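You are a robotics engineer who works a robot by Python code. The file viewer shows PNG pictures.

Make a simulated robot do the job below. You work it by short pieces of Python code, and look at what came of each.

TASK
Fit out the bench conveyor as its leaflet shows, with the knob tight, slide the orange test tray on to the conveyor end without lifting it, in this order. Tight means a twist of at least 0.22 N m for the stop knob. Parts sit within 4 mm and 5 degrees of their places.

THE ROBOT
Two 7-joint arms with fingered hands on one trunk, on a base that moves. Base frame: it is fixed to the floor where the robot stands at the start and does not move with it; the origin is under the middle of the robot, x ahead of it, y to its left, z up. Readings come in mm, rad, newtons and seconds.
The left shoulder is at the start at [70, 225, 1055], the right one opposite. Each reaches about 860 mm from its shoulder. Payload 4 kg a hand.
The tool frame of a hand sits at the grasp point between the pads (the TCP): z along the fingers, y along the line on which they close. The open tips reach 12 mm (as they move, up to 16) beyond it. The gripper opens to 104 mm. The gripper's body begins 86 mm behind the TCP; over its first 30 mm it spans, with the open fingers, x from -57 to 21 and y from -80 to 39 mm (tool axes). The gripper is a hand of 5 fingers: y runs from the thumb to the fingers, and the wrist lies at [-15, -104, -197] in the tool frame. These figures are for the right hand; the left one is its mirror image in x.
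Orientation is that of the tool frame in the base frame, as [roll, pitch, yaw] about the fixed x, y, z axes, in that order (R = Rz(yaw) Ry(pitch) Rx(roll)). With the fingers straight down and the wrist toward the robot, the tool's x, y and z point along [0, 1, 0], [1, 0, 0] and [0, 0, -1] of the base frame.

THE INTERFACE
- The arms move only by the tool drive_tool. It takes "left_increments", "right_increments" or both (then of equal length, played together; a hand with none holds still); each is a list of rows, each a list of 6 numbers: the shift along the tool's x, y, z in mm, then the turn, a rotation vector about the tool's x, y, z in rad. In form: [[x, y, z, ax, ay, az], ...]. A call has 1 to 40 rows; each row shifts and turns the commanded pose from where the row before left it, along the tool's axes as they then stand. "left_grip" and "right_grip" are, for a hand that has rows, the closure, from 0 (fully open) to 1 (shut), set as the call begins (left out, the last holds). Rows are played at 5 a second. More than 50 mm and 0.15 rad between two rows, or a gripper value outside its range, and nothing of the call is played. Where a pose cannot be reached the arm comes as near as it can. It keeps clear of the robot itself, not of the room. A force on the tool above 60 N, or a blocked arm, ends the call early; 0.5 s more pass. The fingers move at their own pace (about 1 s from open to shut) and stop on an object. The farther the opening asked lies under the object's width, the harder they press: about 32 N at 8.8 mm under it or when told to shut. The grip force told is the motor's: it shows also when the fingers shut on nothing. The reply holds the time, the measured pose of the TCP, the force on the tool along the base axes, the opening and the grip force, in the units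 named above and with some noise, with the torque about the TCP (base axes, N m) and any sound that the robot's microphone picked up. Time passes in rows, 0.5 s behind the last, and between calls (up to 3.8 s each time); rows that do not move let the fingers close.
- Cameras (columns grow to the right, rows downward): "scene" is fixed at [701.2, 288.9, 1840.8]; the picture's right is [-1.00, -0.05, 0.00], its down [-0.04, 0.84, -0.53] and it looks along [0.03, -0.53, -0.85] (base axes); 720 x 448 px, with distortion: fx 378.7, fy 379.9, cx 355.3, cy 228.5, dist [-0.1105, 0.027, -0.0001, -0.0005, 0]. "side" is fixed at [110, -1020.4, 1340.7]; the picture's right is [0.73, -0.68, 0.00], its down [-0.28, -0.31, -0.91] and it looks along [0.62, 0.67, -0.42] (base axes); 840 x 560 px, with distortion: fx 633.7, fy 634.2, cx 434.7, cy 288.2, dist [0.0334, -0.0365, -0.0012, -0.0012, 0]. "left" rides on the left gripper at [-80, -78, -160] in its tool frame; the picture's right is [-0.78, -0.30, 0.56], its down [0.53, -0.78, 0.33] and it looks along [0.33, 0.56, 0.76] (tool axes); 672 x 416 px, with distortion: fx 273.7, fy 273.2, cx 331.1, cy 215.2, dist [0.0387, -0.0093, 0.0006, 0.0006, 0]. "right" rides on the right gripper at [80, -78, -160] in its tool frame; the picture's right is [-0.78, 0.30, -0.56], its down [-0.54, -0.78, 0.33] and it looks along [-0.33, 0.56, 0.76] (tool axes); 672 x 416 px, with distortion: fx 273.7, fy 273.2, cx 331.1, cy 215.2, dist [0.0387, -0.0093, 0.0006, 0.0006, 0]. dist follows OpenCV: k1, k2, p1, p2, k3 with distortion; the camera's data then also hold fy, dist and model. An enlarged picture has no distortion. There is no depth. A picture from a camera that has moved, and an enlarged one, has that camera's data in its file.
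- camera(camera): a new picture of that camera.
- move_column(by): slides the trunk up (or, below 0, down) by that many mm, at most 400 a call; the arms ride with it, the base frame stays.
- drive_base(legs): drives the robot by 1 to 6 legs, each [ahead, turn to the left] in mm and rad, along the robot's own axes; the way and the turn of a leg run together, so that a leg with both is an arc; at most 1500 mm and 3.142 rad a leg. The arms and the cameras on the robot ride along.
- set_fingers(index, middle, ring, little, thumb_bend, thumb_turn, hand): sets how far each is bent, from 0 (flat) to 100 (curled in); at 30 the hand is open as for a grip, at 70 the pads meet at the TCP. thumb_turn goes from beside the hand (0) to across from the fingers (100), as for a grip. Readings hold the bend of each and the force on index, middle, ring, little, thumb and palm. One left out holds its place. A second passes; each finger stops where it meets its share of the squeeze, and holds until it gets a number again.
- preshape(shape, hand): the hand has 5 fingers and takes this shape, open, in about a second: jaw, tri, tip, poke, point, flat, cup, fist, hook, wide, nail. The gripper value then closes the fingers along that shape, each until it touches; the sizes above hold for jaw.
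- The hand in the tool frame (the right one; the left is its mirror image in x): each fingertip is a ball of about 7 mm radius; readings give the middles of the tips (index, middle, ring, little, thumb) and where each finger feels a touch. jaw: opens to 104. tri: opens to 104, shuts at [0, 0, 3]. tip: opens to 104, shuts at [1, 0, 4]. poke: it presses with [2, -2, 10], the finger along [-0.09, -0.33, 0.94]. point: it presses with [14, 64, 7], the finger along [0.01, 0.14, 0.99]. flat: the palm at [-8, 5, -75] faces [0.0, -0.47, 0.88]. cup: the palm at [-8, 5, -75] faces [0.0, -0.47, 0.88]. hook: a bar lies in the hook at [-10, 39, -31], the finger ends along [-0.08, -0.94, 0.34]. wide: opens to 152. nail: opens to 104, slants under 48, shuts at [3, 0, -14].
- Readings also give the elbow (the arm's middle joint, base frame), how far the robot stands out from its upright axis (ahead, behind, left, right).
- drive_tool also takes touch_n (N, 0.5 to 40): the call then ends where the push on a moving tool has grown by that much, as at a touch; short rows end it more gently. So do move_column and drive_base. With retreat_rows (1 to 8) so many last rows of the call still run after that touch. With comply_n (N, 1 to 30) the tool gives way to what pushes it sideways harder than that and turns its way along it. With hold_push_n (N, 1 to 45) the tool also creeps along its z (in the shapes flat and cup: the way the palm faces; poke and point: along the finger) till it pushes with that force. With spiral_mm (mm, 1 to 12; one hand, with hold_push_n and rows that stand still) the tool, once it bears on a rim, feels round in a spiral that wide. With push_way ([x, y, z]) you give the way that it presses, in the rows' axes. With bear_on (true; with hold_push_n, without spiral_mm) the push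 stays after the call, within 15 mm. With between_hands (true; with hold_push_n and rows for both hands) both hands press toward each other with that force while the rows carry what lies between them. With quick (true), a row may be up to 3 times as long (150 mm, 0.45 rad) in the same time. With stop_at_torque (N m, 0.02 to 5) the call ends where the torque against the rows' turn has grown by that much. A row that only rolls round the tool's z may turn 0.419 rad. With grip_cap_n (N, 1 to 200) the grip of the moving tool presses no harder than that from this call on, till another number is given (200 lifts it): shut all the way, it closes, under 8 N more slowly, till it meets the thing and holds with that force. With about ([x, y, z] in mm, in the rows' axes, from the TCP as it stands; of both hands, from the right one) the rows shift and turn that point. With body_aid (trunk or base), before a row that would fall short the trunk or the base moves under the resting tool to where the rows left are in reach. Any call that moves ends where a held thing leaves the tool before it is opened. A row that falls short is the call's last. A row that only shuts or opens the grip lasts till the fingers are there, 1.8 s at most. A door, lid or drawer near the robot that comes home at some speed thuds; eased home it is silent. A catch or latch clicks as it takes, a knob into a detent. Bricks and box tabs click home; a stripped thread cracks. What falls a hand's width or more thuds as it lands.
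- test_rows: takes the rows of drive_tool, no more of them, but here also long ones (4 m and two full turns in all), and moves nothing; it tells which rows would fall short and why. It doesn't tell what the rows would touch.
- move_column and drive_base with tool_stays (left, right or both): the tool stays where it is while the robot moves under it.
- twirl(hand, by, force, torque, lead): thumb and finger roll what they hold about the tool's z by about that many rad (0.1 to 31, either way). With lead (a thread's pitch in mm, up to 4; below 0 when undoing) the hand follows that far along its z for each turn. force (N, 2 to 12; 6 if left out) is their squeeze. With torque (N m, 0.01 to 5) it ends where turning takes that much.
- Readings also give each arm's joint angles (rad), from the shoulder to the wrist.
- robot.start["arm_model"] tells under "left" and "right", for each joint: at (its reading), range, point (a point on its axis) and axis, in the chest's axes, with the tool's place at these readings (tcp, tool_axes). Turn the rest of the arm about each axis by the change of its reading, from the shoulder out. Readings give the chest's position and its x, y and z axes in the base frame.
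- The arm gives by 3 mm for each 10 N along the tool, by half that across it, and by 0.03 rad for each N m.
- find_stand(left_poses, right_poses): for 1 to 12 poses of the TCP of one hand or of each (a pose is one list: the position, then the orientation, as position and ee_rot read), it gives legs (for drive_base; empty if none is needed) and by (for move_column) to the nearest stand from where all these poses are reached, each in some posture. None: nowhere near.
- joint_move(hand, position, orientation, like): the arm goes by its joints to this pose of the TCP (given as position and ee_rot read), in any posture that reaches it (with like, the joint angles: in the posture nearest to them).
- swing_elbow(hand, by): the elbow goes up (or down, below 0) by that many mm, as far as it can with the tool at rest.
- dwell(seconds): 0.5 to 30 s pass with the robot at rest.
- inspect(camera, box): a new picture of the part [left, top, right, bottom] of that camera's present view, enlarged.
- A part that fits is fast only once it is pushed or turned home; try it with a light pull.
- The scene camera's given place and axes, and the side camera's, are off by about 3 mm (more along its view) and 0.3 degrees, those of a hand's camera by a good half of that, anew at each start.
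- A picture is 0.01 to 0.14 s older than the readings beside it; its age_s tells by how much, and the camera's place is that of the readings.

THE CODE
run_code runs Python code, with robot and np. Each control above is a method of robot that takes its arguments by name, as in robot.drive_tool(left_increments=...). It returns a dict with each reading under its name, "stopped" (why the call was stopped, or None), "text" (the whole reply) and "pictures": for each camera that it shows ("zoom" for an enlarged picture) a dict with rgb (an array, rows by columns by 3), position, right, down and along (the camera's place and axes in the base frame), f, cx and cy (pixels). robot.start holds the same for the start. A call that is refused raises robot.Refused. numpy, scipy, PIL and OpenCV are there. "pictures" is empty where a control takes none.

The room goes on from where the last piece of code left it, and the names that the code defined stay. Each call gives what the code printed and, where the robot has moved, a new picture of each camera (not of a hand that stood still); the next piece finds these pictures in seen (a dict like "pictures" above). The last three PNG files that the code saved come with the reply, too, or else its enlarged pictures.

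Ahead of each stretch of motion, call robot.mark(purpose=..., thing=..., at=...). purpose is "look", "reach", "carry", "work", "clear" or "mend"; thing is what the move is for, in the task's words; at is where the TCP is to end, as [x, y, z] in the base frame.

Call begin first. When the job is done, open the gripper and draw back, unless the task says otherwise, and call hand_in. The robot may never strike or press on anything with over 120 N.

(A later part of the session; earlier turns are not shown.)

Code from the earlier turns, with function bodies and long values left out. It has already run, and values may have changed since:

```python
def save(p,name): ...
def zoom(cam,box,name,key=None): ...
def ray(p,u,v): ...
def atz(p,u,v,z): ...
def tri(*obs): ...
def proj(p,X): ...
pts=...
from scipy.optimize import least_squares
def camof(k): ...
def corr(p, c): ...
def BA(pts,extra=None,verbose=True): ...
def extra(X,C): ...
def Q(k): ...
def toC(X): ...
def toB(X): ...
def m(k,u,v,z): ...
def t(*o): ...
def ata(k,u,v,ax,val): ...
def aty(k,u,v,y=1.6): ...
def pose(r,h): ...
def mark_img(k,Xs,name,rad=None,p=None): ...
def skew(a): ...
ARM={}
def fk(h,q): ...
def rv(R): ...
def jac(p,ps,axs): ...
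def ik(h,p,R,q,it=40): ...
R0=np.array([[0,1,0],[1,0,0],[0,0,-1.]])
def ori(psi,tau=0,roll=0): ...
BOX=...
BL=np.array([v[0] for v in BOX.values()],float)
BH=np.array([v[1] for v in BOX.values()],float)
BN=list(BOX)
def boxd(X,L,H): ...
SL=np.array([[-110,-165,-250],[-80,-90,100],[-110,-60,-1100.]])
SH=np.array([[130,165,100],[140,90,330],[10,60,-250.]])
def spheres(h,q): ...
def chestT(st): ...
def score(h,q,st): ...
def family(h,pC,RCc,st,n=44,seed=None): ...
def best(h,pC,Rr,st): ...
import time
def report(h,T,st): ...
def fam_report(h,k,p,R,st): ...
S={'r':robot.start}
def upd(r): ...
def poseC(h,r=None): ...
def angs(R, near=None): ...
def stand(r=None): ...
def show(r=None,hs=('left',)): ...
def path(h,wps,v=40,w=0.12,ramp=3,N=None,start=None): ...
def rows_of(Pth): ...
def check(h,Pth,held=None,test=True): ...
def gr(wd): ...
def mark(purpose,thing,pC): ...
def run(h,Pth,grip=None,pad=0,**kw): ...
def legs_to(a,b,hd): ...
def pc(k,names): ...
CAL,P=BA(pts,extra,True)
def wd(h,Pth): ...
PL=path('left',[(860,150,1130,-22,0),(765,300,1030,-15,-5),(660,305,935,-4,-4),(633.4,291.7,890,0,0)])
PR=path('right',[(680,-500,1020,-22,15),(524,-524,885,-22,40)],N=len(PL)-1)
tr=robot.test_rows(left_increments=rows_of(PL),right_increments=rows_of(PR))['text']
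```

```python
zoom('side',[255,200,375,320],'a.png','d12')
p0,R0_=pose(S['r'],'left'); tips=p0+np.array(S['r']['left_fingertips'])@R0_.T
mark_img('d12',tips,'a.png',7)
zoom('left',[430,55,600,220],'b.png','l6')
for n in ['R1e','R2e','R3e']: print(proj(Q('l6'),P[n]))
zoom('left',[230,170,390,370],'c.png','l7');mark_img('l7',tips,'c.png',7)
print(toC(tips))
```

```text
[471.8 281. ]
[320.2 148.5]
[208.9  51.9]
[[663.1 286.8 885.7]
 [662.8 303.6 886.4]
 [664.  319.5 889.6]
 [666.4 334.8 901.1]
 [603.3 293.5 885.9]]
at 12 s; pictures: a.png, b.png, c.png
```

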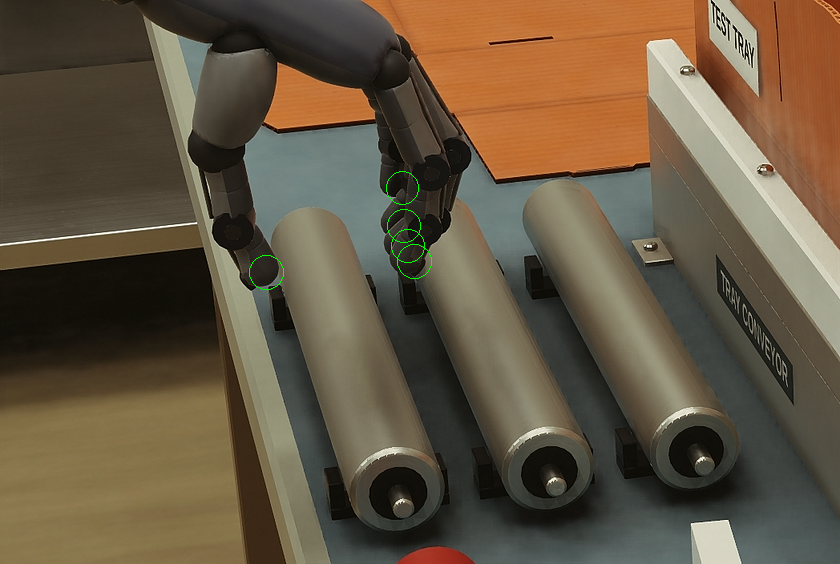

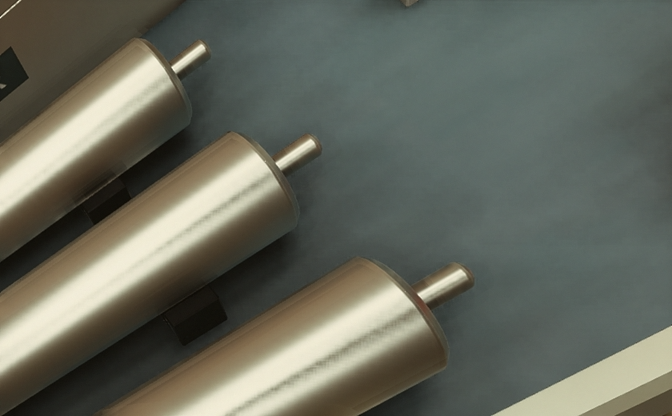

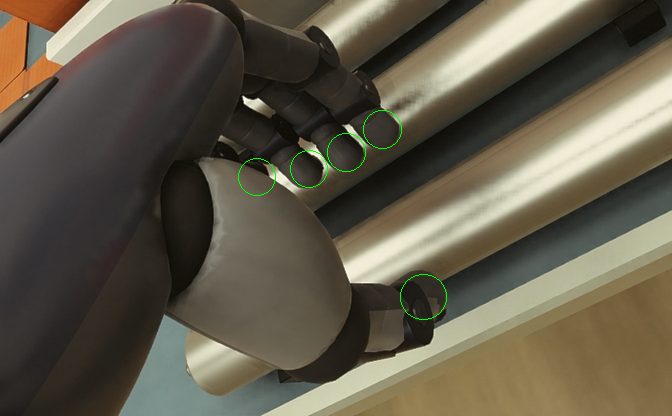

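```python
Pq=path('left',[(633.4,291.7,866,0,12),(633.6,291.7,844.8,0,15)],v=14,w=0.09,ramp=1.5)
check('left',Pq)
mark('reach','steel roller',Pq[-1])
r=run('left',Pq,touch_n=10);show()
if r['stopped'] is None:
    upd(robot.drive_tool(left_increments=[[0]*6],left_grip=1.0));show();print(S['r']['left_fingertips'])
```

```text
rows 6 room (80, (12, 'bench'), 6) lim (np.float64(-0.28), 2, 6) held (999,)
  test: every row is in reach
left fingertips at the last pose, as now bent (base frame): [[721.0, -16.0, 848.0], [728.0, -1.0, 849.0], [735.0, 14.0, 852.0], [740.0, 28.0, 865.0], [671.0, 13.0, 834.0]]
t 17.2 stopped None stand [ 318.6  -72.8  -22.2 1264.6]
  left p [633.8 290.5 844.3] ang [-0.08, 14.64, -0.29] F [ 1.  -1.1 -0.5] M [-0.04, 0.02, -0.03] w 45.1 gf 0.1 ff [0.0, 0.0, 0.1, 0.1, 0.0, 0.0]
    q [0.22, 1.68, -2.0, 2.21, -1.08, -1.3, 2.7] elb [ 582.  422. 1280.]
   ["left joints allow a turn about the tool's z of: [3.316, -0.698]"]
t 18.7 stopped None stand [ 318.7  -73.   -22.2 1264.6]
  left p [634.3 290.3 844.5] ang [-0.19, 14.64, -0.23] F [ 1.2  0.  -0.3] M [0.05, 0.06, -0.12] w 27.5 gf 32.2 ff [16.1, 9.1, 4.3, 0.1, 28.6, 0.1]
    q [0.22, 1.68, -2.0, 2.21, -1.08, -1.3, 2.69] elb [ 580.  417. 1280.]
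   ["left joints allow a turn about the tool's z of: [3.316, -0.698]"]
[[-6.0, 23.5, 4.1], [13.0, 24.3, 4.1], [27.3, 23.9, 0.3], [42.9, 20.9, -12.7], [-0.8, -21.5, 2.2]]
at 19 s; pictures: scene, left, side
```

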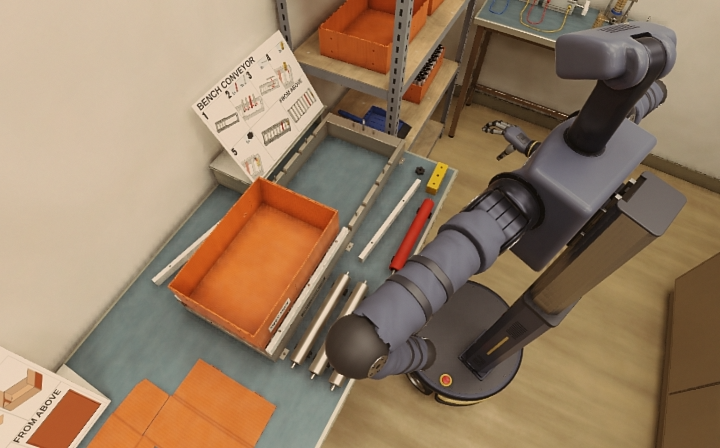

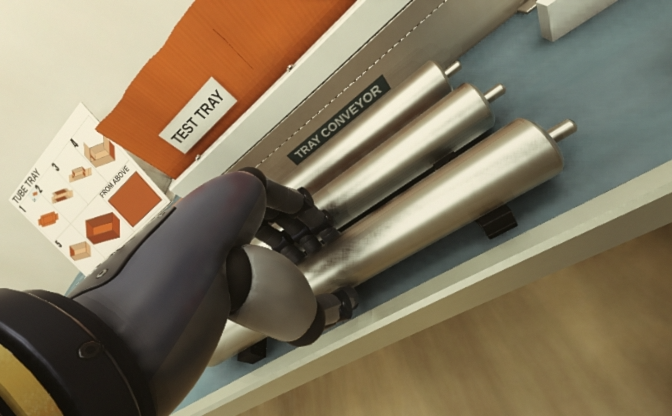

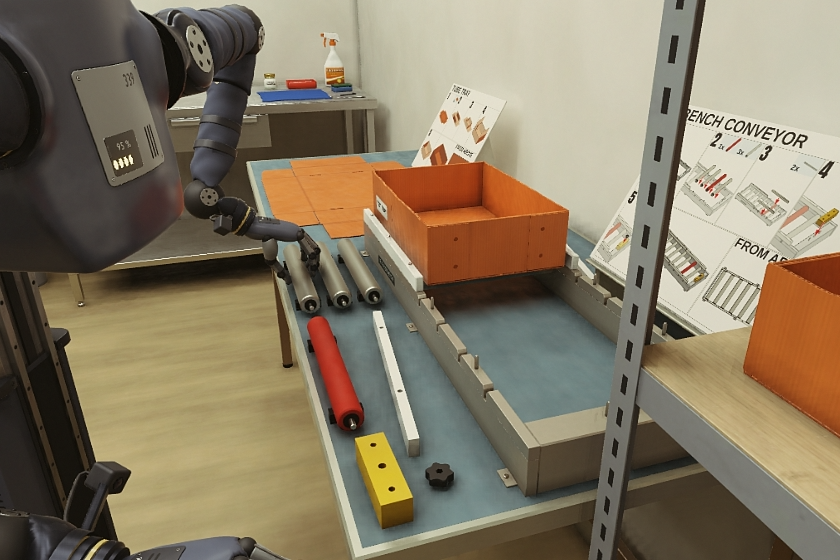

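```python
ROL=np.array([[x,0,0,18] for x in np.linspace(-120,120,13)]+[[-148,0,0,4],[148,0,0,4],[0,25,4,9],[40,25,-10,9],[0,-25,3,9],[10,42,-40,11]],float)
Pq=path('left',[(635,290.3,895,0,7),(700,288,985,-8,-12),(790,215,1052,-35,-30),(905,40,1052,-76,-48),(950,-8,1005,-89,-54),(953.3,10,930,-90,-55)],v=36)
print(wd('left',Pq));check('left',Pq,ROL)
```

```text
[324. 317. 299. 272. 253. 254. 270. 290. 306. 321. 337. 354. 372. 390. 408. 427. 448. 471. 495. 521. 542. 550. 553. 555. 556.]
rows 24 room (80, (13, 'bench'), 0) lim (np.float64(-0.46), 2, 21) held (19, 'tray', 16)
  test: left hand would fall short: row 19, 20, 21, 22, 24 (row 19: joint 1, 2 at its end (1 is at the shoulder); short by 9.0 mm and 0.035 rad; another posture of the arm reaches the last pose; with body_aid the robot looks for a place from which the rows are in reach)
left fingertips at the last pose, as now bent (base frame): [[863.0, -393.0, 908.0], [879.0, -400.0, 908.0], [891.0, -409.0, 911.0], [903.0, -423.0, 920.0], [878.0, -372.0, 946.0]]
at 19 s; pictures: scene, side
```

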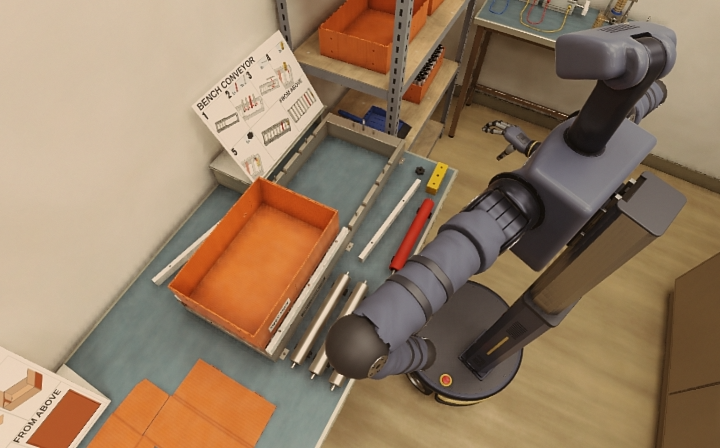

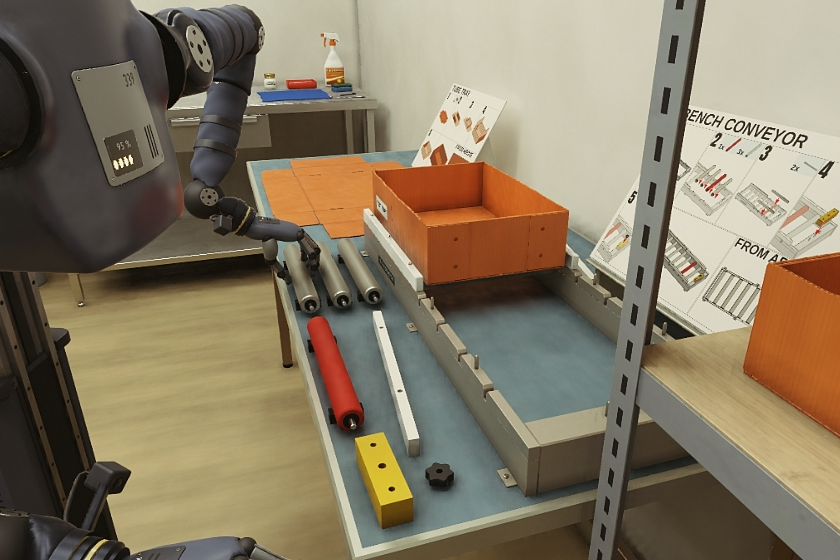

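```python
def emul(h,Pth,q=None,sub=2,st=None):
    st=st or stand();c,Rc=chestT(st);A=ARM[h];q=np.array(S['r'][h+'_joint angles'] if q is None else q,float);out=[q.copy()];err=[0]
    for a,b in zip(Pth[:-1],Pth[1:]):
        for f in np.arange(1,sub+1)/sub:
            x=a+(b-a)*f;p=Rc.T@(x[:3]-c);R=Rc.T@ori(*x[3:])
            for _ in range(12):
                pp,RR,ps,axs=fk(h,q);e=np.r_[(p-pp)/300,rv(R@RR.T)]
                if np.linalg.norm(e)<1e-3: break
                J=jac(pp,ps,axs);dq=J.T@np.linalg.solve(J@J.T+1e-3*np.eye(6),e)
                bl=((q<=A['lo']+1e-3)&(dq<0))|((q>=A['hi']-1e-3)&(dq>0))
                if bl.any():
                    J[:,bl]=0;dq=J.T@np.linalg.solve(J@J.T+1e-3*np.eye(6),e)
                q=np.clip(q+dq*min(1,0.3/(np.abs(dq).max()+1e-9)),A['lo'],A['hi'])
        out.append(q.copy());err.append(np.linalg.norm(e)*300)
    return np.array(out),np.array(err)
def elb(h,q,st=None):
    c,Rc=chestT(st or stand());return Rc@fk(h,q)[2][3]+c
qs,er=emul('left',Pq)
for q,e in zip(qs[::2],er[::2]): print(np.round(q,2).tolist(),round(e),elb('left',q).round())
cands={
'low':[(635,290.3,892,0,3),(680,270,925,-2,-25),(720,120,945,-15,-42),(770,-20,945,-55,-50),(880,-25,942,-86,-55),(953.3,10,930,-90,-55)],
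'low2':[(635,290.3,890,0,0),(690,280,912,0,-28),(735,120,930,-8,-45),(760,-40,940,-45,-50),(860,-35,940,-82,-55),(953.3,10,930,-90,-55)],
'hi2':[(635,290.3,895,0,7),(740,270,960,0,-8),(770,200,1045,-10,-20),(890,40,1052,-60,-40),(950,-10,1005,-88,-52),(953.3,10,930,-90,-55)],
}
for k,w_ in cands.items():
    Pk=path('left',w_,v=36);print(k,wd('left',Pk).min());check('left',Pk,ROL);qs,er=emul('left',Pk);print('   emul',np.round(qs[-1],2).tolist(),er.max().round(),elb('left',qs[-1]).round())
```

```text
[0.22, 1.68, -2.0, 2.21, -1.08, -1.3, 2.69] 0 [ 582.  419. 1281.]
[0.23, 1.8, -1.96, 2.3, -1.06, -1.18, 2.67] 0 [ 572.  418. 1319.]
[0.2, 2.15, -1.72, 2.46, -0.89, -0.73, 2.65] 0 [ 544.  388. 1426.]
[0.08, 2.39, -1.28, 2.4, -0.65, -0.23, 2.68] 0 [ 548.  335. 1492.]
[-0.02, 2.49, -0.96, 2.27, -0.6, 0.15, 2.72] 0 [ 565.  300. 1516.]
[-0.14, 2.53, -0.67, 2.16, -0.59, 0.41, 2.73] 0 [ 593.  275. 1522.]
[-0.33, 2.55, -0.4, 2.03, -0.59, 0.57, 2.71] 0 [ 638.  245. 1514.]
[-0.53, 2.57, -0.11, 1.89, -0.69, 0.75, 2.75] 0 [ 681.  218. 1493.]
[-0.74, 2.57, 0.23, 1.72, -0.85, 0.97, 2.79] 0 [ 722.  196. 1458.]
[-1.01, 2.57, 0.62, 1.5, -1.07, 1.25, 2.76] 0 [ 763.  173. 1402.]
[-1.15, 2.57, 0.78, 1.46, -1.27, 1.28, 2.67] 39 [ 778.  164. 1368.]
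[-1.15, 2.57, 0.64, 1.53, -1.28, 1.09, 2.67] 65 [ 778.  166. 1365.]
[-1.15, 2.57, 0.58, 1.55, -1.28, 1.02, 2.67] 71 [ 778.  167. 1365.]
low 264.0
rows 27 room (-4, (13, 'tray'), 14) lim (np.float64(-0.85), 2, 21) held (-18, 'tray', 16)
  test: left hand would fall short: row 10 (row 10: joint 2 at its end (1 is at the shoulder); short by 19.0 mm and 0.035 rad; another posture of the arm reaches the last pose; with body_aid the robot looks for a place from which the rows are in reach)
left fingertips at the last pose, as now bent (base frame): [[863.0, -392.0, 909.0], [879.0, -400.0, 909.0], [891.0, -409.0, 911.0], [903.0, -423.0, 920.0], [878.0, -372.0, 946.0]]
   emul [-1.15, 2.57, 0.58, 1.55, 1.86, -1.02, -0.47] 71.0 [ 778.  167. 1365.]
low2 270.0
rows 29 room (-13, (13, 'tray'), 15) lim (np.float64(-0.89), 2, 23) held (-18, 'tray', 18)
  test: left hand would fall short: row 11, 12, 13, 14, 15, 16, 17, 18, 19 (row 11: joint 2, 7 at its end (1 is at the shoulder); short by 25.0 mm and 0.035 rad; another posture of the arm reaches the last pose; with body_aid the robot looks for a place from which the rows are in reach)
left fingertips at the last pose, as now bent (base frame): [[863.0, -392.0, 908.0], [879.0, -400.0, 908.0], [891.0, -409.0, 911.0], [902.0, -423.0, 920.0], [878.0, -372.0, 946.0]]
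   emul [-1.15, 2.57, 0.58, 1.55, -1.28, 1.02, 2.67] 109.0 [ 778.  167. 1365.]
hi2 259.0
rows 26 room (54, (13, 'tray'), 7) lim (np.float64(-0.62), 2, 25) held (17, 'tray', 7)
  test: left hand would fall short: row 9 (row 9: joint 2 at its end (1 is at the shoulder); short by 9.0 mm and 0.017 rad; another posture of the arm reaches the last pose; with body_aid the robot looks for a place from which the rows are in reach)
left fingertips at the last pose, as now bent (base frame): [[863.0, -392.0, 909.0], [879.0, -400.0, 909.0], [892.0, -409.0, 911.0], [903.0, -423.0, 920.0], [879.0, -372.0, 946.0]]
   emul [-1.15, 2.57, 0.58, 1.55, 1.86, -1.02, -0.47] 71.0 [ 778.  167. 1365.]
at 19 s; pictures: scene, side
```

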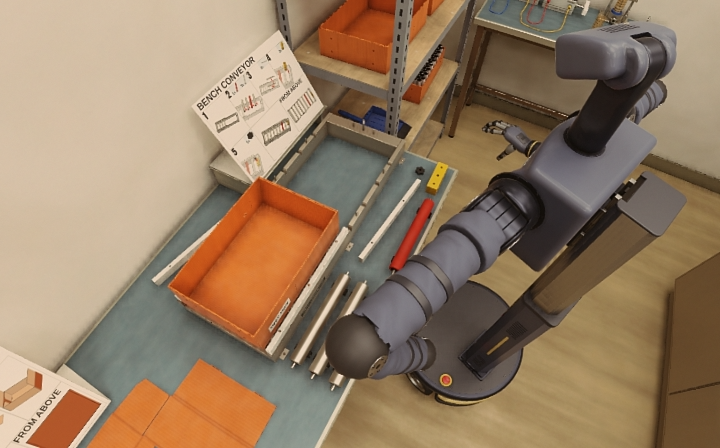

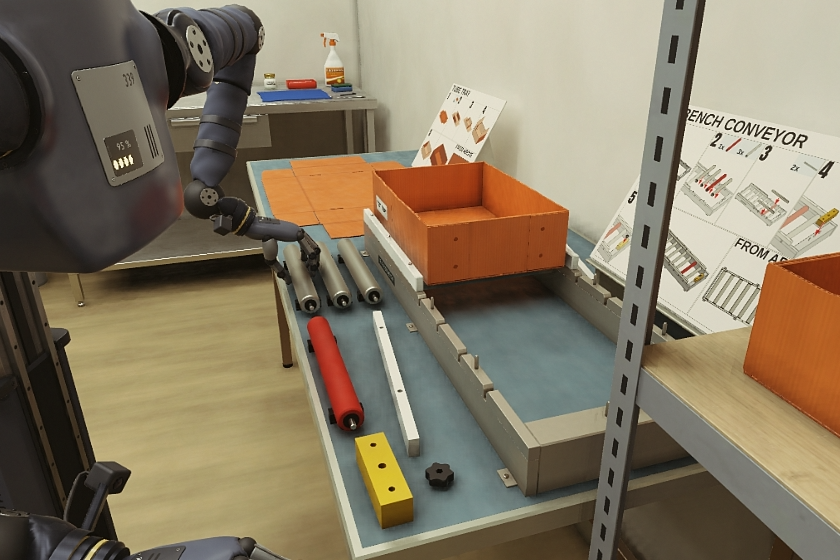

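```python
p,R=poseC('left');st=stand();qn=np.array(S['r']['left_joint angles'])
Ph=path('left',[(635,290.3,895,0,7),(700,288,985,-8,-12),(790,215,1052,-35,-30),(905,40,1052,-76,-48),(950,-8,1005,-89,-54),(953.3,10,930,-90,-55)],v=36)
for q in family('left',p,R,st,n=60,seed=qn)[::2]:
    s=score('left',q,st)
    if s[0]>-0.05:
        qs,er=emul('left',Ph,q);print(np.round(q,2).tolist(),round(s[0],2),s[1],round(s[2]),elb('left',q).round(),'->',np.round(qs[-1],1),er.max().round(),elb('left',qs[-1]).round())
```

```text
[0.81, 1.76, -2.52, 2.21, -1.11, -1.19, 2.64] 0.05 3 80 [ 548.  429. 1287.] -> [-1.2  2.6  0.6  1.5 -1.3  1.   2.7] 71.0 [ 778.  167. 1365.]
[0.52, 1.71, -2.26, 2.21, -1.09, -1.26, 2.67] 0.3 3 80 [ 569.  423. 1284.] -> [-1.2  2.6  0.6  1.5 -1.3  1.   2.7] 71.0 [ 778.  167. 1365.]
[0.22, 1.68, -2.0, 2.21, -1.08, -1.3, 2.7] 0.3 4 80 [ 582.  419. 1281.] -> [-1.2  2.6  0.6  1.5 -1.3  1.   2.7] 71.0 [ 778.  167. 1365.]
[-0.07, 1.67, -1.73, 2.21, -1.07, -1.33, 2.71] 0.29 7 80 [ 591.  416. 1279.] -> [-1.2  2.6  0.6  1.5 -1.3  1.   2.7] 71.0 [ 778.  167. 1365.]
[-0.36, 1.67, -1.45, 2.21, -1.06, -1.36, 2.73] 0.27 7 80 [ 600.  412. 1277.] -> [-1.2  2.6  0.6  1.5 -1.3  1.   2.7] 71.0 [ 778.  167. 1365.]
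[-0.65, 1.68, -1.18, 2.21, -1.05, -1.39, 2.74] 0.26 7 80 [ 609.  408. 1274.] -> [-1.2  2.6  0.6  1.5 -1.3  1.   2.7] 71.0 [ 778.  167. 1365.]
[-0.94, 1.7, -0.91, 2.21, -1.03, -1.42, 2.77] 0.21 1 80 [ 620.  403. 1271.] -> [-1.2  2.6  0.6  1.5 -1.3  1.   2.7] 71.0 [ 778.  167. 1365.]
at 19 s; pictures: none, as the robot has not moved
```

```python
x0=np.r_[p,angs(R)]
for dz in (50,80,110):
    st2=(st[0],st[1],st[2],st[3]+dz)
    Pz=np.array([x0-[0,0,d,0,0,0] for d in np.linspace(0,dz,8)]);q1=emul('left',Pz)[0][-1]
    print(dz,np.round(q1,2).tolist())
    for q in family('left',p,R,st2,n=50,seed=q1)[::3]:
        s=score('left',q,st2)
        if s[0]>-0.05:
            qs,er=emul('left',Ph,q,st=st2);print('   ',np.round(q,2).tolist(),round(s[0],2),s[1],round(s[2]),elb('left',q,st2).round(),'->',np.round(qs[-1],1),er.max().round(),elb('left',qs[-1],st2).round())
```

```text
50 [0.22, 1.52, -2.0, 2.06, -1.03, -1.33, 2.72]
    [0.77, 1.49, -2.58, 2.06, -1.01, -1.37, 2.75] -0.02 3 80 [ 605.  408. 1276.] -> [-1.2  2.6  0.5  1.6 -1.3  0.9  2.7] 98.0 [ 778.  168. 1413.]
    [0.36, 1.52, -2.15, 2.06, -1.03, -1.34, 2.73] 0.28 7 80 [ 594.  413. 1279.] -> [-1.2  2.6  0.5  1.6 -1.3  0.9  2.7] 98.0 [ 778.  168. 1413.]
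    [-0.06, 1.53, -1.72, 2.06, -1.04, -1.32, 2.71] 0.29 7 80 [ 588.  415. 1280.] -> [-1.2  2.6  0.5  1.6 -1.3  0.9  2.7] 98.0 [ 778.  168. 1413.]
    [-0.47, 1.52, -1.29, 2.06, -1.05, -1.3, 2.7] 0.3 7 80 [ 583.  417. 1282.] -> [-1.2  2.6  0.5  1.6 -1.3  0.9  2.7] 98.0 [ 778.  168. 1413.]
    [-0.89, 1.51, -0.85, 2.06, -1.06, -1.28, 2.69] 0.26 1 80 [ 576.  420. 1283.] -> [-1.2  2.6  0.5  1.6 -1.3  0.9  2.7] 98.0 [ 778.  168. 1413.]
80 [0.22, 1.43, -2.0, 1.96, -1.01, -1.34, 2.75]
    [0.73, 1.35, -2.59, 1.96, -0.94, -1.45, 2.82] -0.03 3 80 [ 629.  389. 1271.] -> [-1.2  2.6  0.4  1.6 -1.3  0.8  2.7] 116.0 [ 778.  169. 1443.]
    [0.35, 1.42, -2.15, 1.96, -1.0, -1.36, 2.76] 0.24 7 80 [ 602.  404. 1279.] -> [-1.2  2.6  0.4  1.6 -1.3  0.8  2.7] 116.0 [ 778.  169. 1443.]
    [-0.05, 1.44, -1.71, 1.96, -1.03, -1.31, 2.72] 0.28 7 80 [ 586.  412. 1283.] -> [-1.2  2.6  0.4  1.6 -1.3  0.8  2.7] 116.0 [ 778.  169. 1443.]
    [-0.46, 1.44, -1.27, 1.96, -1.05, -1.26, 2.69] 0.31 7 80 [ 570.  418. 1286.] -> [-1.2  2.6  0.4  1.6 -1.3  0.8  2.7] 116.0 [ 778.  169. 1443.]
    [-0.85, 1.4, -0.83, 1.96, -1.08, -1.2, 2.66] 0.3 1 80 [ 550.  424. 1288.] -> [-1.2  2.6  0.4  1.6 -1.3  0.8  2.7] 116.0 [ 778.  169. 1443.]
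    [-1.2, 1.29, -0.39, 1.96, -1.14, -1.07, 2.59] -0.05 1 80 [ 508.  433. 1292.] -> [-1.2  2.6  0.4  1.6 -1.3  0.8  2.7] 116.0 [ 778.  169. 1443.]
    [-1.19, 0.32, 0.4, 1.96, -0.79, -0.07, 1.49] -0.04 1 80 [ 249.  317. 1212.] -> [-1.2  2.6  0.4  1.6  1.8 -0.8 -0.4] 116.0 [ 778.  169. 1443.]
110 [0.21, 1.34, -2.0, 1.86, -0.98, -1.35, 2.78]
    [0.67, 1.22, -2.59, 1.86, -0.87, -1.5, 2.89] -0.03 3 80 [ 643.  369. 1268.] -> [-1.2  2.6  0.4  1.7 -1.3  0.7  2.7] 135.0 [ 778.  170. 1472.]
    [0.33, 1.33, -2.15, 1.86, -0.96, -1.37, 2.8] 0.21 7 80 [ 607.  394. 1280.] -> [-1.2  2.6  0.4  1.7 -1.3  0.7  2.7] 135.0 [ 778.  170. 1472.]
    [-0.05, 1.36, -1.7, 1.86, -1.02, -1.29, 2.74] 0.26 7 80 [ 582.  406. 1286.] -> [-1.2  2.6  0.4  1.7 -1.3  0.7  2.7] 135.0 [ 778.  170. 1472.]
    [-0.44, 1.35, -1.26, 1.86, -1.06, -1.22, 2.69] 0.31 7 80 [ 558.  416. 1290.] -> [-1.2  2.6  0.4  1.7 -1.3  0.7  2.7] 135.0 [ 778.  170. 1472.]
    [-0.81, 1.29, -0.81, 1.86, -1.12, -1.12, 2.64] 0.34 1 80 [ 526.  424. 1293.] -> [-1.2  2.6  0.4  1.7 -1.3  0.7  2.7] 135.0 [ 778.  170. 1472.]
    [-1.11, 1.14, -0.38, 1.86, -1.21, -0.94, 2.55] 0.04 1 80 [ 468.  430. 1294.] -> [-1.2  2.6  0.4  1.7 -1.3  0.7  2.7] 135.0 [ 778.  170. 1472.]
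    [-1.18, 0.5, 0.23, 1.86, -1.46, -0.27, 2.27] -0.03 1 80 [ 290.  356. 1247.] -> [-1.2  2.6  0.4  1.7  1.8 -0.7 -0.4] 135.0 [ 778.  170. 1472.]
    [-1.1, 0.28, 0.39, 1.86, -1.38, -0.02, 2.02] 0.05 1 79 [ 252.  302. 1216.] -> [-1.2  2.6  0.4  1.7  1.8 -0.7 -0.4] 135.0 [ 778.  170. 1472.]
    [-1.1, 0.26, 0.4, 1.86, -0.97, -0.01, 1.59] 0.05 1 80 [ 250.  299. 1214.] -> [-1.2  2.6  0.4  1.7  1.8 -0.7 -0.4] 135.0 [ 778.  170. 1472.]
at 19 s; pictures: none, as the robot has not moved
```

```python
qL0=[1.4,0.59,-0.69,1.85,0.97,-2.007,0.82];qR0=[1.2,0.63,-0.74,2.16,0.93,-2.007,1.04]
qs,er=emul('left',PL,qL0);print(np.round(qs[::3],2).tolist(),np.round(qs[-1],2).tolist(),er.max())
qs,er=emul('right',PR,qR0);print(np.round(qs[-1],2).tolist(),er.max())
Pd=path('left',[(633.4,291.7,866,0,12),(633.6,291.7,844.8,0,15)],v=14,w=0.09,ramp=1.5,start=[633.4,291.7,890,0,0,0])
qs,er=emul('left',Pd,[1.5,2.56,-2.39,2.38,0.33,-0.43,0.86]);print(np.round(qs,2).tolist(),er.round())
t0=time.time();r_=robot.test_rows(left_increments=rows_of(Ph));print(time.time()-t0,[k for k in r_], r_['text'])
```

```text
[[1.4, 0.59, -0.69, 1.85, 0.97, -2.01, 0.82], [1.29, 0.75, -0.61, 1.97, 1.03, -1.97, 0.78], [0.94, 1.13, -0.38, 2.14, 1.19, -1.75, 0.68], [0.6, 1.93, -0.57, 2.22, 1.51, -0.87, 0.58], [0.74, 2.18, -1.04, 2.21, 1.68, -0.57, 0.25], [0.74, 2.31, -1.41, 2.28, 1.51, -0.31, 0.28], [1.22, 2.43, -2.04, 2.4, 0.72, -0.4, 0.74], [1.5, 2.57, -2.38, 2.39, 0.34, -0.44, 0.85]] [1.5, 2.57, -2.38, 2.39, 0.34, -0.44, 0.85] 0.21886376617344927
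[-0.39, 1.39, -0.84, 2.17, -1.26, -1.09, 2.3] 0.2853082860239503
[[1.5, 2.56, -2.39, 2.38, 0.33, -0.43, 0.86], [1.49, 2.57, -2.4, 2.39, 0.24, -0.4, 0.94], [1.48, 2.57, -2.48, 2.36, -0.15, -0.34, 1.27], [1.51, 2.57, -2.56, 2.31, -0.6, -0.32, 1.66], [1.52, 2.57, -2.57, 2.27, -0.75, -0.28, 1.8], [1.54, 2.57, -2.57, 2.24, -0.8, -0.25, 1.85], [1.55, 2.57, -2.57, 2.23, -0.8, -0.23, 1.85]] [ 0.  0.  0.  0. 14. 26. 29.]
0.5138061046600342 ['stopped', 'text', 'left hand would fall short', 'left fingertips at the last pose, as now bent (base frame)', 'pictures'] left hand would fall short: row 19, 20, 21, 22, 24 (row 19: joint 1, 2 at its end (1 is at the shoulder); short by 9.0 mm and 0.035 rad; another posture of the arm reaches the last pose; with body_aid the robot looks for a place from which the rows are in reach)
left fingertips at the last pose, as now bent (base frame): [[863.0, -393.0, 908.0], [879.0, -400.0, 908.0], [891.0, -409.0, 911.0], [903.0, -423.0, 920.0], [878.0, -372.0, 946.0]]
at 19 s; pictures: scene, side
```

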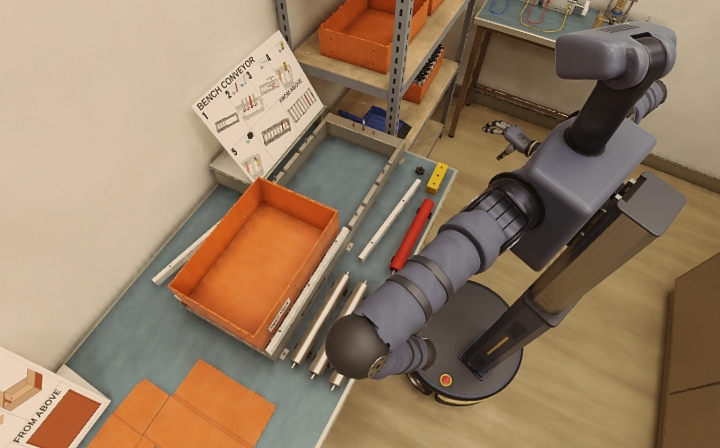

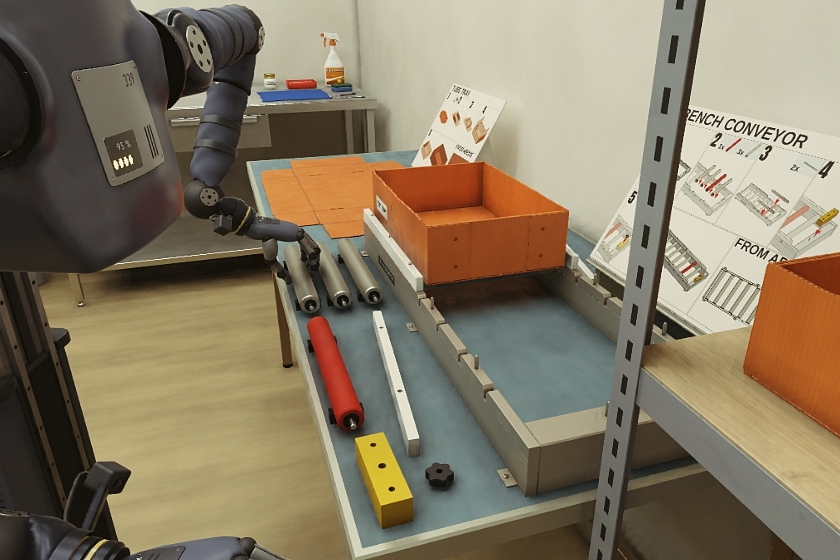

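```python
BOX['rollers']=([673,138,820],[768,445,864]);BOX['red']=([615,-222,820],[652,84,864]);BOX['railA']=([690,-276,820],[746,84,850])
BOX['pinN1']=([802,-24,890],[809,-17,912]);BOX['pinN2']=([802,-214,890],[809,-207,912]);BOX['pinF1']=([1098,-24,890],[1105,-17,912]);BOX['pinF2']=([1098,-214,890],[1105,-207,912])
def setbox():
    global BL,BH,BN
    BL=np.array([v[0] for v in BOX.values()],float);BH=np.array([v[1] for v in BOX.values()],float);BN=list(BOX)
setbox()
def oriF(psi,tau,roll):
    a,b,c=np.radians([psi,roll,-tau]);ca,sa,cb,sb,cc,sc=np.cos(a),np.sin(a),np.cos(b),np.sin(b),np.cos(c),np.sin(c)
    return np.array([[ca,-sa,0],[sa,ca,0],[0,0,1]])@np.array([[1,0,0],[0,cb,-sb],[0,sb,cb]])@np.array([[cc,0,sc],[0,1,0],[-sc,0,cc]])@R0
assert np.allclose(oriF(-30,20,5),ori(-30,20,5))
def rvF(R):
    v=0.5*np.array([R[2,1]-R[1,2],R[0,2]-R[2,0],R[1,0]-R[0,1]]);s=np.linalg.norm(v)
    return v if s<1e-9 else v*np.arctan2(s,(np.trace(R)-1)/2)/s
I6=1e-3*np.eye(6)
def emul(h,Pth,q=None,sub=2,st=None):
    st=st or stand();c,Rc=chestT(st);A=ARM[h];q=np.array(S['r'][h+'_joint angles'] if q is None else q,float);out=[q.copy()];err=[0]
    for a,b in zip(Pth[:-1],Pth[1:]):
        for f in np.arange(1,sub+1)/sub:
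            x=a+(b-a)*f;p=Rc.T@(x[:3]-c);R=Rc.T@oriF(*x[3:])
            for _ in range(6):
                pp,RR,ps,axs=fk(h,q);e=np.concatenate([(p-pp)/300,rvF(R@RR.T)])
                if e@e<9e-6: break
                d=(pp-ps)/300;J=np.array([axs[:,1]*d[:,2]-axs[:,2]*d[:,1],axs[:,2]*d[:,0]-axs[:,0]*d[:,2],axs[:,0]*d[:,1]-axs[:,1]*d[:,0],axs[:,0],axs[:,1],axs[:,2]])
                dq=J.T@np.linalg.solve(J@J.T+I6,e)
                bl=((q<=A['lo']+1e-3)&(dq<0))|((q>=A['hi']-1e-3)&(dq>0))
                if bl.any():
                    J[:,bl]=0;dq=J.T@np.linalg.solve(J@J.T+I6,e)
                q=np.clip(q+dq*min(1,0.3/(np.abs(dq).max()+1e-9)),A['lo'],A['hi'])
        out.append(q.copy());err.append(np.linalg.norm(e)*300)
    return np.array(out),np.array(err)
def evalp(h,Pk,q0=None,held=None,st=None,sub=1,skip=(2,1)):
    st=st or stand();c,Rc=chestT(st);A=ARM[h];qs,er=emul(h,Pk,q0,sub,st)
    mg=np.minimum(qs-A['lo'],A['hi']-qs);room=[];slf=[];hd=[]
    for i,(q,x) in enumerate(zip(qs,Pk)):
        Sx,r=spheres(h,q);room.append((boxd(Sx@Rc.T+c,BL,BH)-r[:,None]).min());slf.append((boxd(Sx,SL,SH)-r[:,None])[1:].min())
        if held is not None:
            Hh=x[:3]+held[:,:3]@oriF(*x[3:]).T
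            dd=min((boxd(Hh,BL,BH)-held[:,3:4]).min(),(boxd((Hh-c)@Rc,SL,SH)-held[:,3:4]).min())
            far=min(np.linalg.norm(x[:3]-Pk[0,:3]),np.linalg.norm(x[:3]-Pk[-1,:3]))
            hd.append(dd if far>55 else 99)
    return dict(qs=qs,err=er.max(),mg=mg,room=np.array(room),slf=np.array(slf),hd=np.array(hd if hd else [99]),dq=np.abs(np.diff(qs,axis=0)))
def cost(E):
    return (E['err']*0.5*(E['err']>1.5)+np.sum(np.maximum(0,0.12-E['mg'][2:]))*15+np.sum(np.maximum(0,30-E['room']))*0.2+np.sum(np.maximum(0,15-E['slf']))*0.2+np.sum(np.maximum(0,22-E['hd']))*0.3
        +len(E['qs'])*0.3+np.linalg.norm(E['dq'],axis=1).sum()*0.5+np.sum(np.maximum(0,E['dq']-0.3))*10)
def summ(E,h='left',st=None):
    i=np.unravel_index(E['mg'][1:].argmin(),E['mg'][1:].shape)
    print(' n',len(E['qs'])-1,'err',round(E['err'],1),'lim',round(E['mg'][1:].min(),2),'j',i[1]+1,'row',i[0]+1,'room',round(E['room'].min()),'self',round(E['slf'].min()),'held',round(E['hd'].min()),'dqmax',round(E['dq'].max(),2),'qend',np.round(E['qs'][-1],2).tolist(),'elb',elb(h,E['qs'][-1],st).round(),'cost',round(cost(E),1))
def optim(h,pre,free,post,held=None,q0=None,start=None,st=None,T=20,sig0=1.0,v=36,extra=None,seed=0):
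    rng=np.random.default_rng(seed);free=np.array([list(f)[:5] for f in free],float);sc=np.array([30,30,25,10,10.])
    def f(F):
        Pk=path(h,pre+[tuple(x) for x in F]+post,v=v,start=start);E=evalp(h,Pk,q0,held,st);return cost(E)+(extra(E) if extra else 0),Pk,E
    bc,bP,bE=f(free);t0=time.time();n=0
    while time.time()-t0<T:
        F=free+rng.normal(size=free.shape)*sc*sig0*rng.choice([0.25,0.6,1.3])*(rng.random(free.shape)<0.5);c_,P_,E_=f(F);n+=1
        if c_<bc: bc,bP,bE,free=c_,P_,E_,F
    print('evals',n,free.round().tolist());summ(bE,h,st);return bP,bE,free
pre=[(634.5,290.3,880,0,15)];post=[(953.3,5,960,-90,-53),(953.3,10,930,-90,-55)]
res={}
res['a']=optim('left',pre,[(700,290,930,0,30),(780,250,1045,-10,30),(900,40,1052,-65,-20)],post,ROL,T=20)
res['b']=optim('left',pre,[(660,150,895,0,25),(720,-40,930,-10,10),(820,-70,960,-60,-25)],post,ROL,T=20)
```

```text
evals 242 [[702.0, 312.0, 928.0, 1.0, 16.0], [793.0, 278.0, 1033.0, -3.0, 32.0], [946.0, 62.0, 1084.0, -80.0, -20.0]]
 n 31 err 0.6 lim 0.09 j 4 row 9 room 59 self 145 held 20 dqmax 0.27 qend [1.14, 0.54, -1.22, 1.17, -2.14, 1.79, 2.51] elb [ 775.  151. 1148.] cost 14.0
evals 250 [[715.0, 221.0, 909.0, -16.0, 23.0], [740.0, -19.0, 903.0, 9.0, -3.0], [706.0, -109.0, 977.0, -61.0, -26.0]]
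 n 34 err 10.4 lim 0.0 j 4 row 9 room 59 self 67 held 20 dqmax 0.27 qend [1.25, 0.57, -1.43, 1.17, 1.16, -1.7, -0.58] elb [ 784.  154. 1175.] cost 27.6
at 19 s; pictures: none, as the robot has not moved
```

```python
noflip=lambda E: 10*np.sum(np.maximum(0,E['qs'][:,5]+0.3))/3
res['c']=optim('left',pre,[(702,312,928,1,16),(793,278,1035,-10,15),(930,62,1070,-65,-40)],post,ROL,T=25,extra=noflip)
res['d']=optim('left',pre,res['c'][2],post,ROL,T=25,extra=noflip,seed=3)
print(np.round(res['d'][1]['qs'][::2],2).tolist())
```

```text
evals 370 [[713.0, 356.0, 916.0, 15.0, -1.0], [795.0, 240.0, 1052.0, -21.0, 20.0], [926.0, 50.0, 1064.0, -82.0, -19.0]]
 n 31 err 0.6 lim 0.11 j 4 row 11 room 59 self 145 held 18 dqmax 0.24 qend [1.3, 0.57, -1.53, 1.17, -1.91, 1.65, 2.58] elb [ 787.  154. 1189.] cost 14.4
evals 329 [[722.0, 365.0, 929.0, 17.0, -2.0], [794.0, 258.0, 1053.0, -18.0, 22.0], [923.0, 31.0, 1045.0, -84.0, -27.0]]
 n 32 err 0.6 lim 0.12 j 7 row 14 room 59 self 145 held 22 dqmax 0.27 qend [1.31, 0.57, -1.54, 1.17, -1.9, 1.65, 2.58] elb [ 787.  154. 1190.] cost 13.1
[[0.22, 1.68, -2.0, 2.21, -1.08, -1.3, 2.69], [0.22, 1.76, -1.99, 2.28, -1.1, -1.29, 2.69], [0.25, 2.0, -1.84, 2.36, -0.92, -0.98, 2.73], [0.2, 2.14, -1.53, 2.25, -0.5, -0.57, 2.7], [0.23, 2.26, -1.43, 2.3, -0.5, -0.5, 2.67], [0.41, 2.33, -1.49, 2.37, -0.74, -0.49, 2.68], [0.62, 2.36, -1.53, 2.38, -1.02, -0.38, 2.75], [0.82, 2.26, -1.5, 2.32, -1.29, -0.14, 2.88], [1.17, 2.09, -1.53, 2.24, -1.3, 0.29, 2.79], [1.17, 1.89, -1.39, 2.14, -1.28, 0.55, 2.74], [1.17, 1.66, -1.26, 2.02, -1.33, 0.83, 2.74], [1.21, 1.41, -1.19, 1.88, -1.41, 1.13, 2.72], [1.29, 1.17, -1.21, 1.73, -1.51, 1.39, 2.69], [1.37, 0.94, -1.28, 1.57, -1.63, 1.58, 2.65], [1.39, 0.75, -1.4, 1.39, -1.76, 1.68, 2.61], [1.34, 0.59, -1.52, 1.21, -1.88,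 1.68, 2.59], [1.31, 0.57, -1.54, 1.17, -1.9, 1.65, 2.58]]
at 19 s; pictures: none, as the robot has not moved
```

```python
res['e']=optim('left',pre,[(708,320,925,4,10),(793,268,1045,-10,26),(930,45,1060,-80,-25)],post,ROL,T=25,seed=5,sig0=0.6,extra=lambda E:0.3*len(E['qs']))
Pq,E,_=res['e'];tr=robot.test_rows(left_increments=rows_of(Pq))['text'];print(tr[:300])
if 'every row is in reach' in tr and E['hd'].min()>15:
    mark('carry','steel roller',(953.3,26.8,879))
    r=run('left',Pq);show();print(r['left_fingertips'])
```

```text
evals 356 [[714.0, 315.0, 919.0, -2.0, 4.0], [797.0, 277.0, 1048.0, -8.0, 28.0], [932.0, 39.0, 1059.0, -80.0, -21.0]]
 n 30 err 0.6 lim 0.12 j 6 row 26 room 59 self 145 held 22 dqmax 0.3 qend [1.09, 0.53, -1.13, 1.17, -2.21, 1.82, 2.49] elb [ 771.  148. 1137.] cost 12.5
every row is in reach
left fingertips at the last pose, as now bent (base frame): [[862.0, -393.0, 908.0], [879.0, -400.0, 908.0], [891.0, -409.0, 911.0], [902.0, -423.0, 920.0], [878.0, -372.0, 946.0]]
t 25.8 stopped None stand [ 317.5  -73.   -22.2 1266.3]
  left p [954.3  13.  930.5] ang [-89.8, -54.92, 0.11] F [-0.2  0.5 -3.5] M [-0.06, -0.04, 0.01] w 26.6 gf 31.8 ff [17.6, 9.2, 4.4, 0.0, 28.1, 0.1]
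    q [1.09, 0.53, -1.12, 1.17, -2.22, 1.83, 2.48] elb [ 769.  149. 1138.]
   ["left joints allow a turn about the tool's z of: [0.698, -0.698]"]
[[-6.4, 22.2, 3.6], [10.8, 24.0, 4.3], [28.0, 23.8, -0.4], [42.3, 20.2, -12.3], [-0.8, -21.5, 2.2]]
at 26 s; pictures: scene, left, side
```

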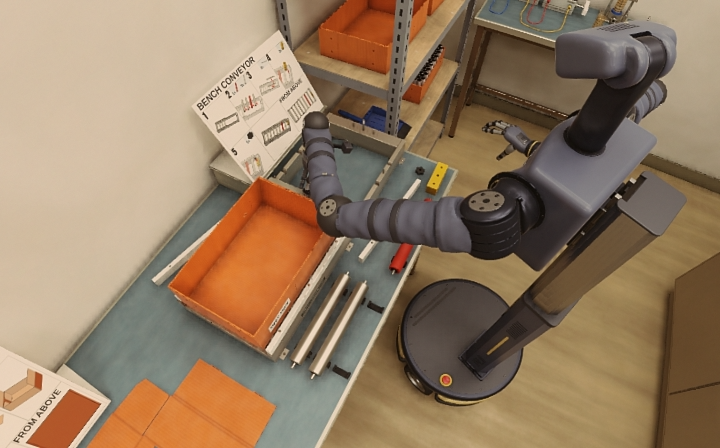

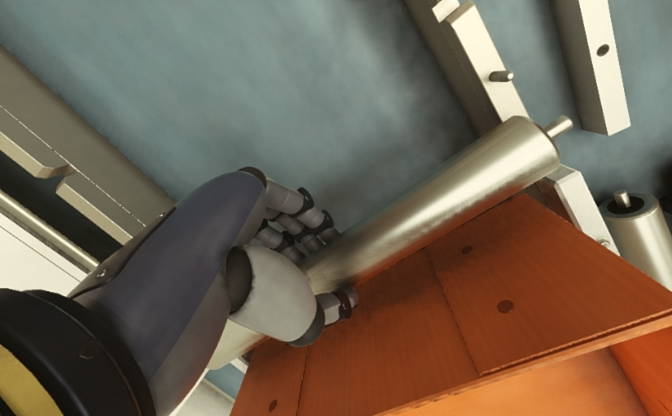

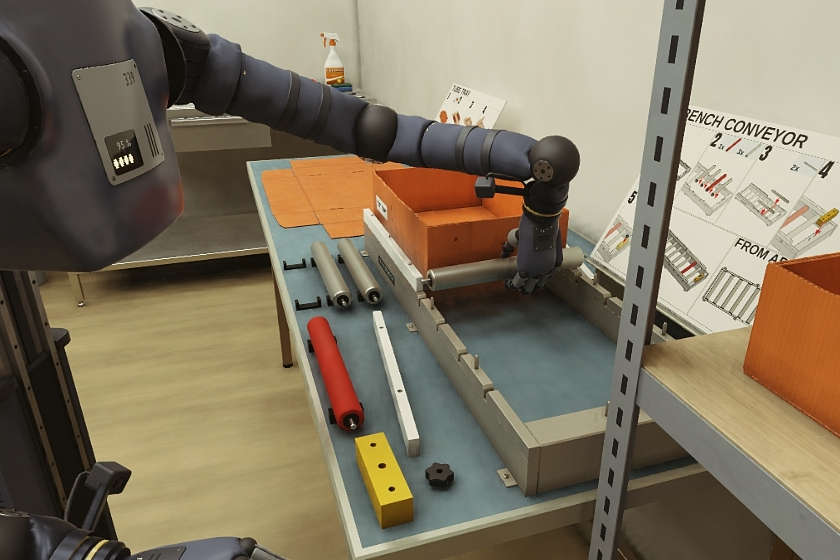

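```python
zoom('left',[470,50,630,200],'a.png','l8')
zoom('side',[405,230,615,330],'b.png','d13')
zoom('scene',[250,150,370,260],'c.png','s14')
p,R=poseC('left')
for k in ('l8','d13','s14'): print(k,[proj(Q(k),toB(p+R@[x,0,0])) for x in (-151.5,154)])
```

```text
l8 [array([395.9, 216. ]), array([-635. ,  838.6])]
d13 [array([ 76.4, 277.8]), array([739.8, 186.2])]
s14 [array([533.5, 273.7]), array([179.6, 119.2])]
at 26 s; pictures: a.png, b.png, c.png
```

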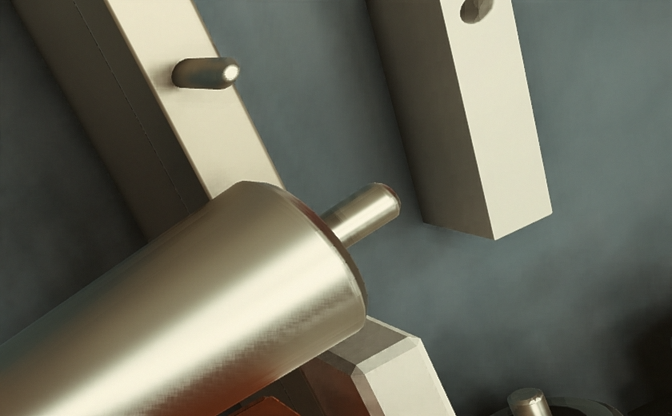

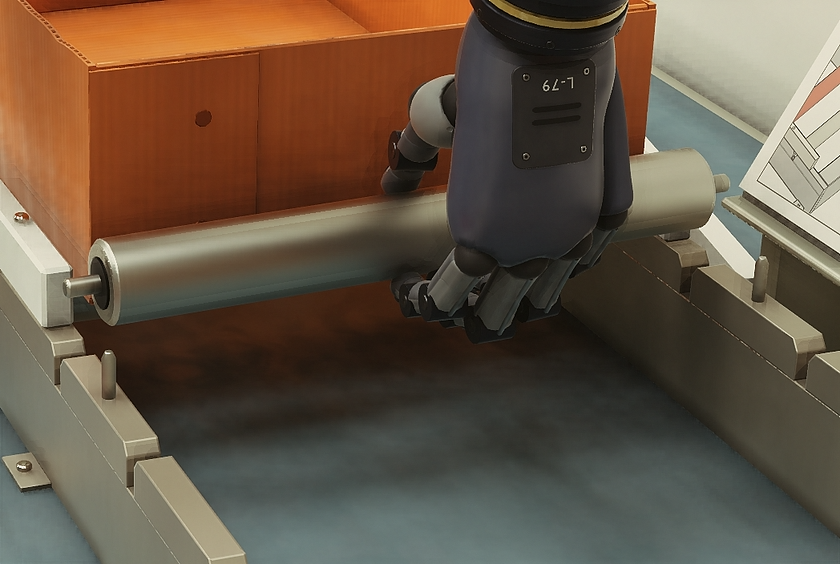

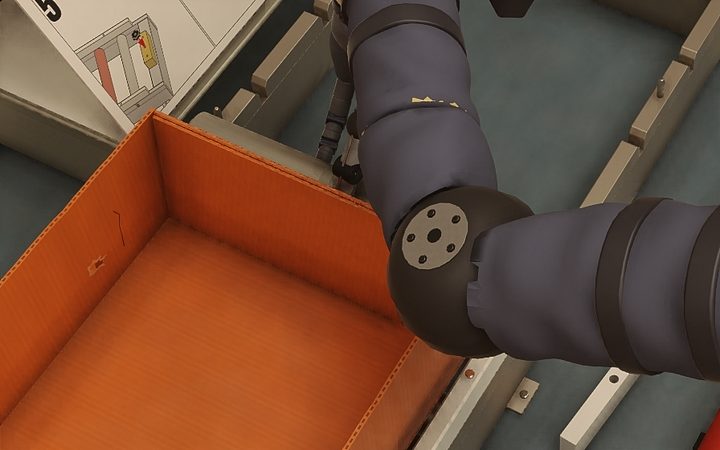

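```python
def rayC(k,u,v):
    o,d=ray(Q(k),u,v);return toC(o),toC(d)
def fit_rod(obsN,obsF,L=305.,mid=(0,0.5,1.5),sm=(3,1.0,1.5)):
    p,R=poseC('left')
    def res(x):
        A,B=x[:3],x[3:];o=[]
        for X,ob in ((A,obsN),(B,obsF)):
            for k,u,v in ob:
                oo,d=rayC(k,u,v);o+=list(np.cross(p+R@X-oo,d)/0.6)
        o.append((np.linalg.norm(A-B)-L)/0.3);o+=list(((A+B)/2-np.array(mid))/np.array(sm));return o
    s=least_squares(res,[-152,0,0,152,0,0]);A,B=s.x[:3],s.x[3:]
    print('tool',A,B,'C',p+R@A,p+R@B,'cost',round(s.cost,1));return A,B
print(t(('l8',388,197),('d13',66,288)), 'pin',t(('l8',231,72),('d13',108,352)))
A,B=fit_rod([('l8',388,197),('d13',66,288)],[('d13',726,182)])
```

```text
(array([799.3,  11.8, 925.5]), [1.4, 1.4]) pin (array([806.8, -21.2, 910.6]), [1.8, 1.8])
tool [-155.     4.1    2. ] [149.9  -3.3   3.1] C [799.3  11.7 925.7] [1104.1   17.9  931.7] cost 6.0
at 26 s; pictures: none, as the robot has not moved
```

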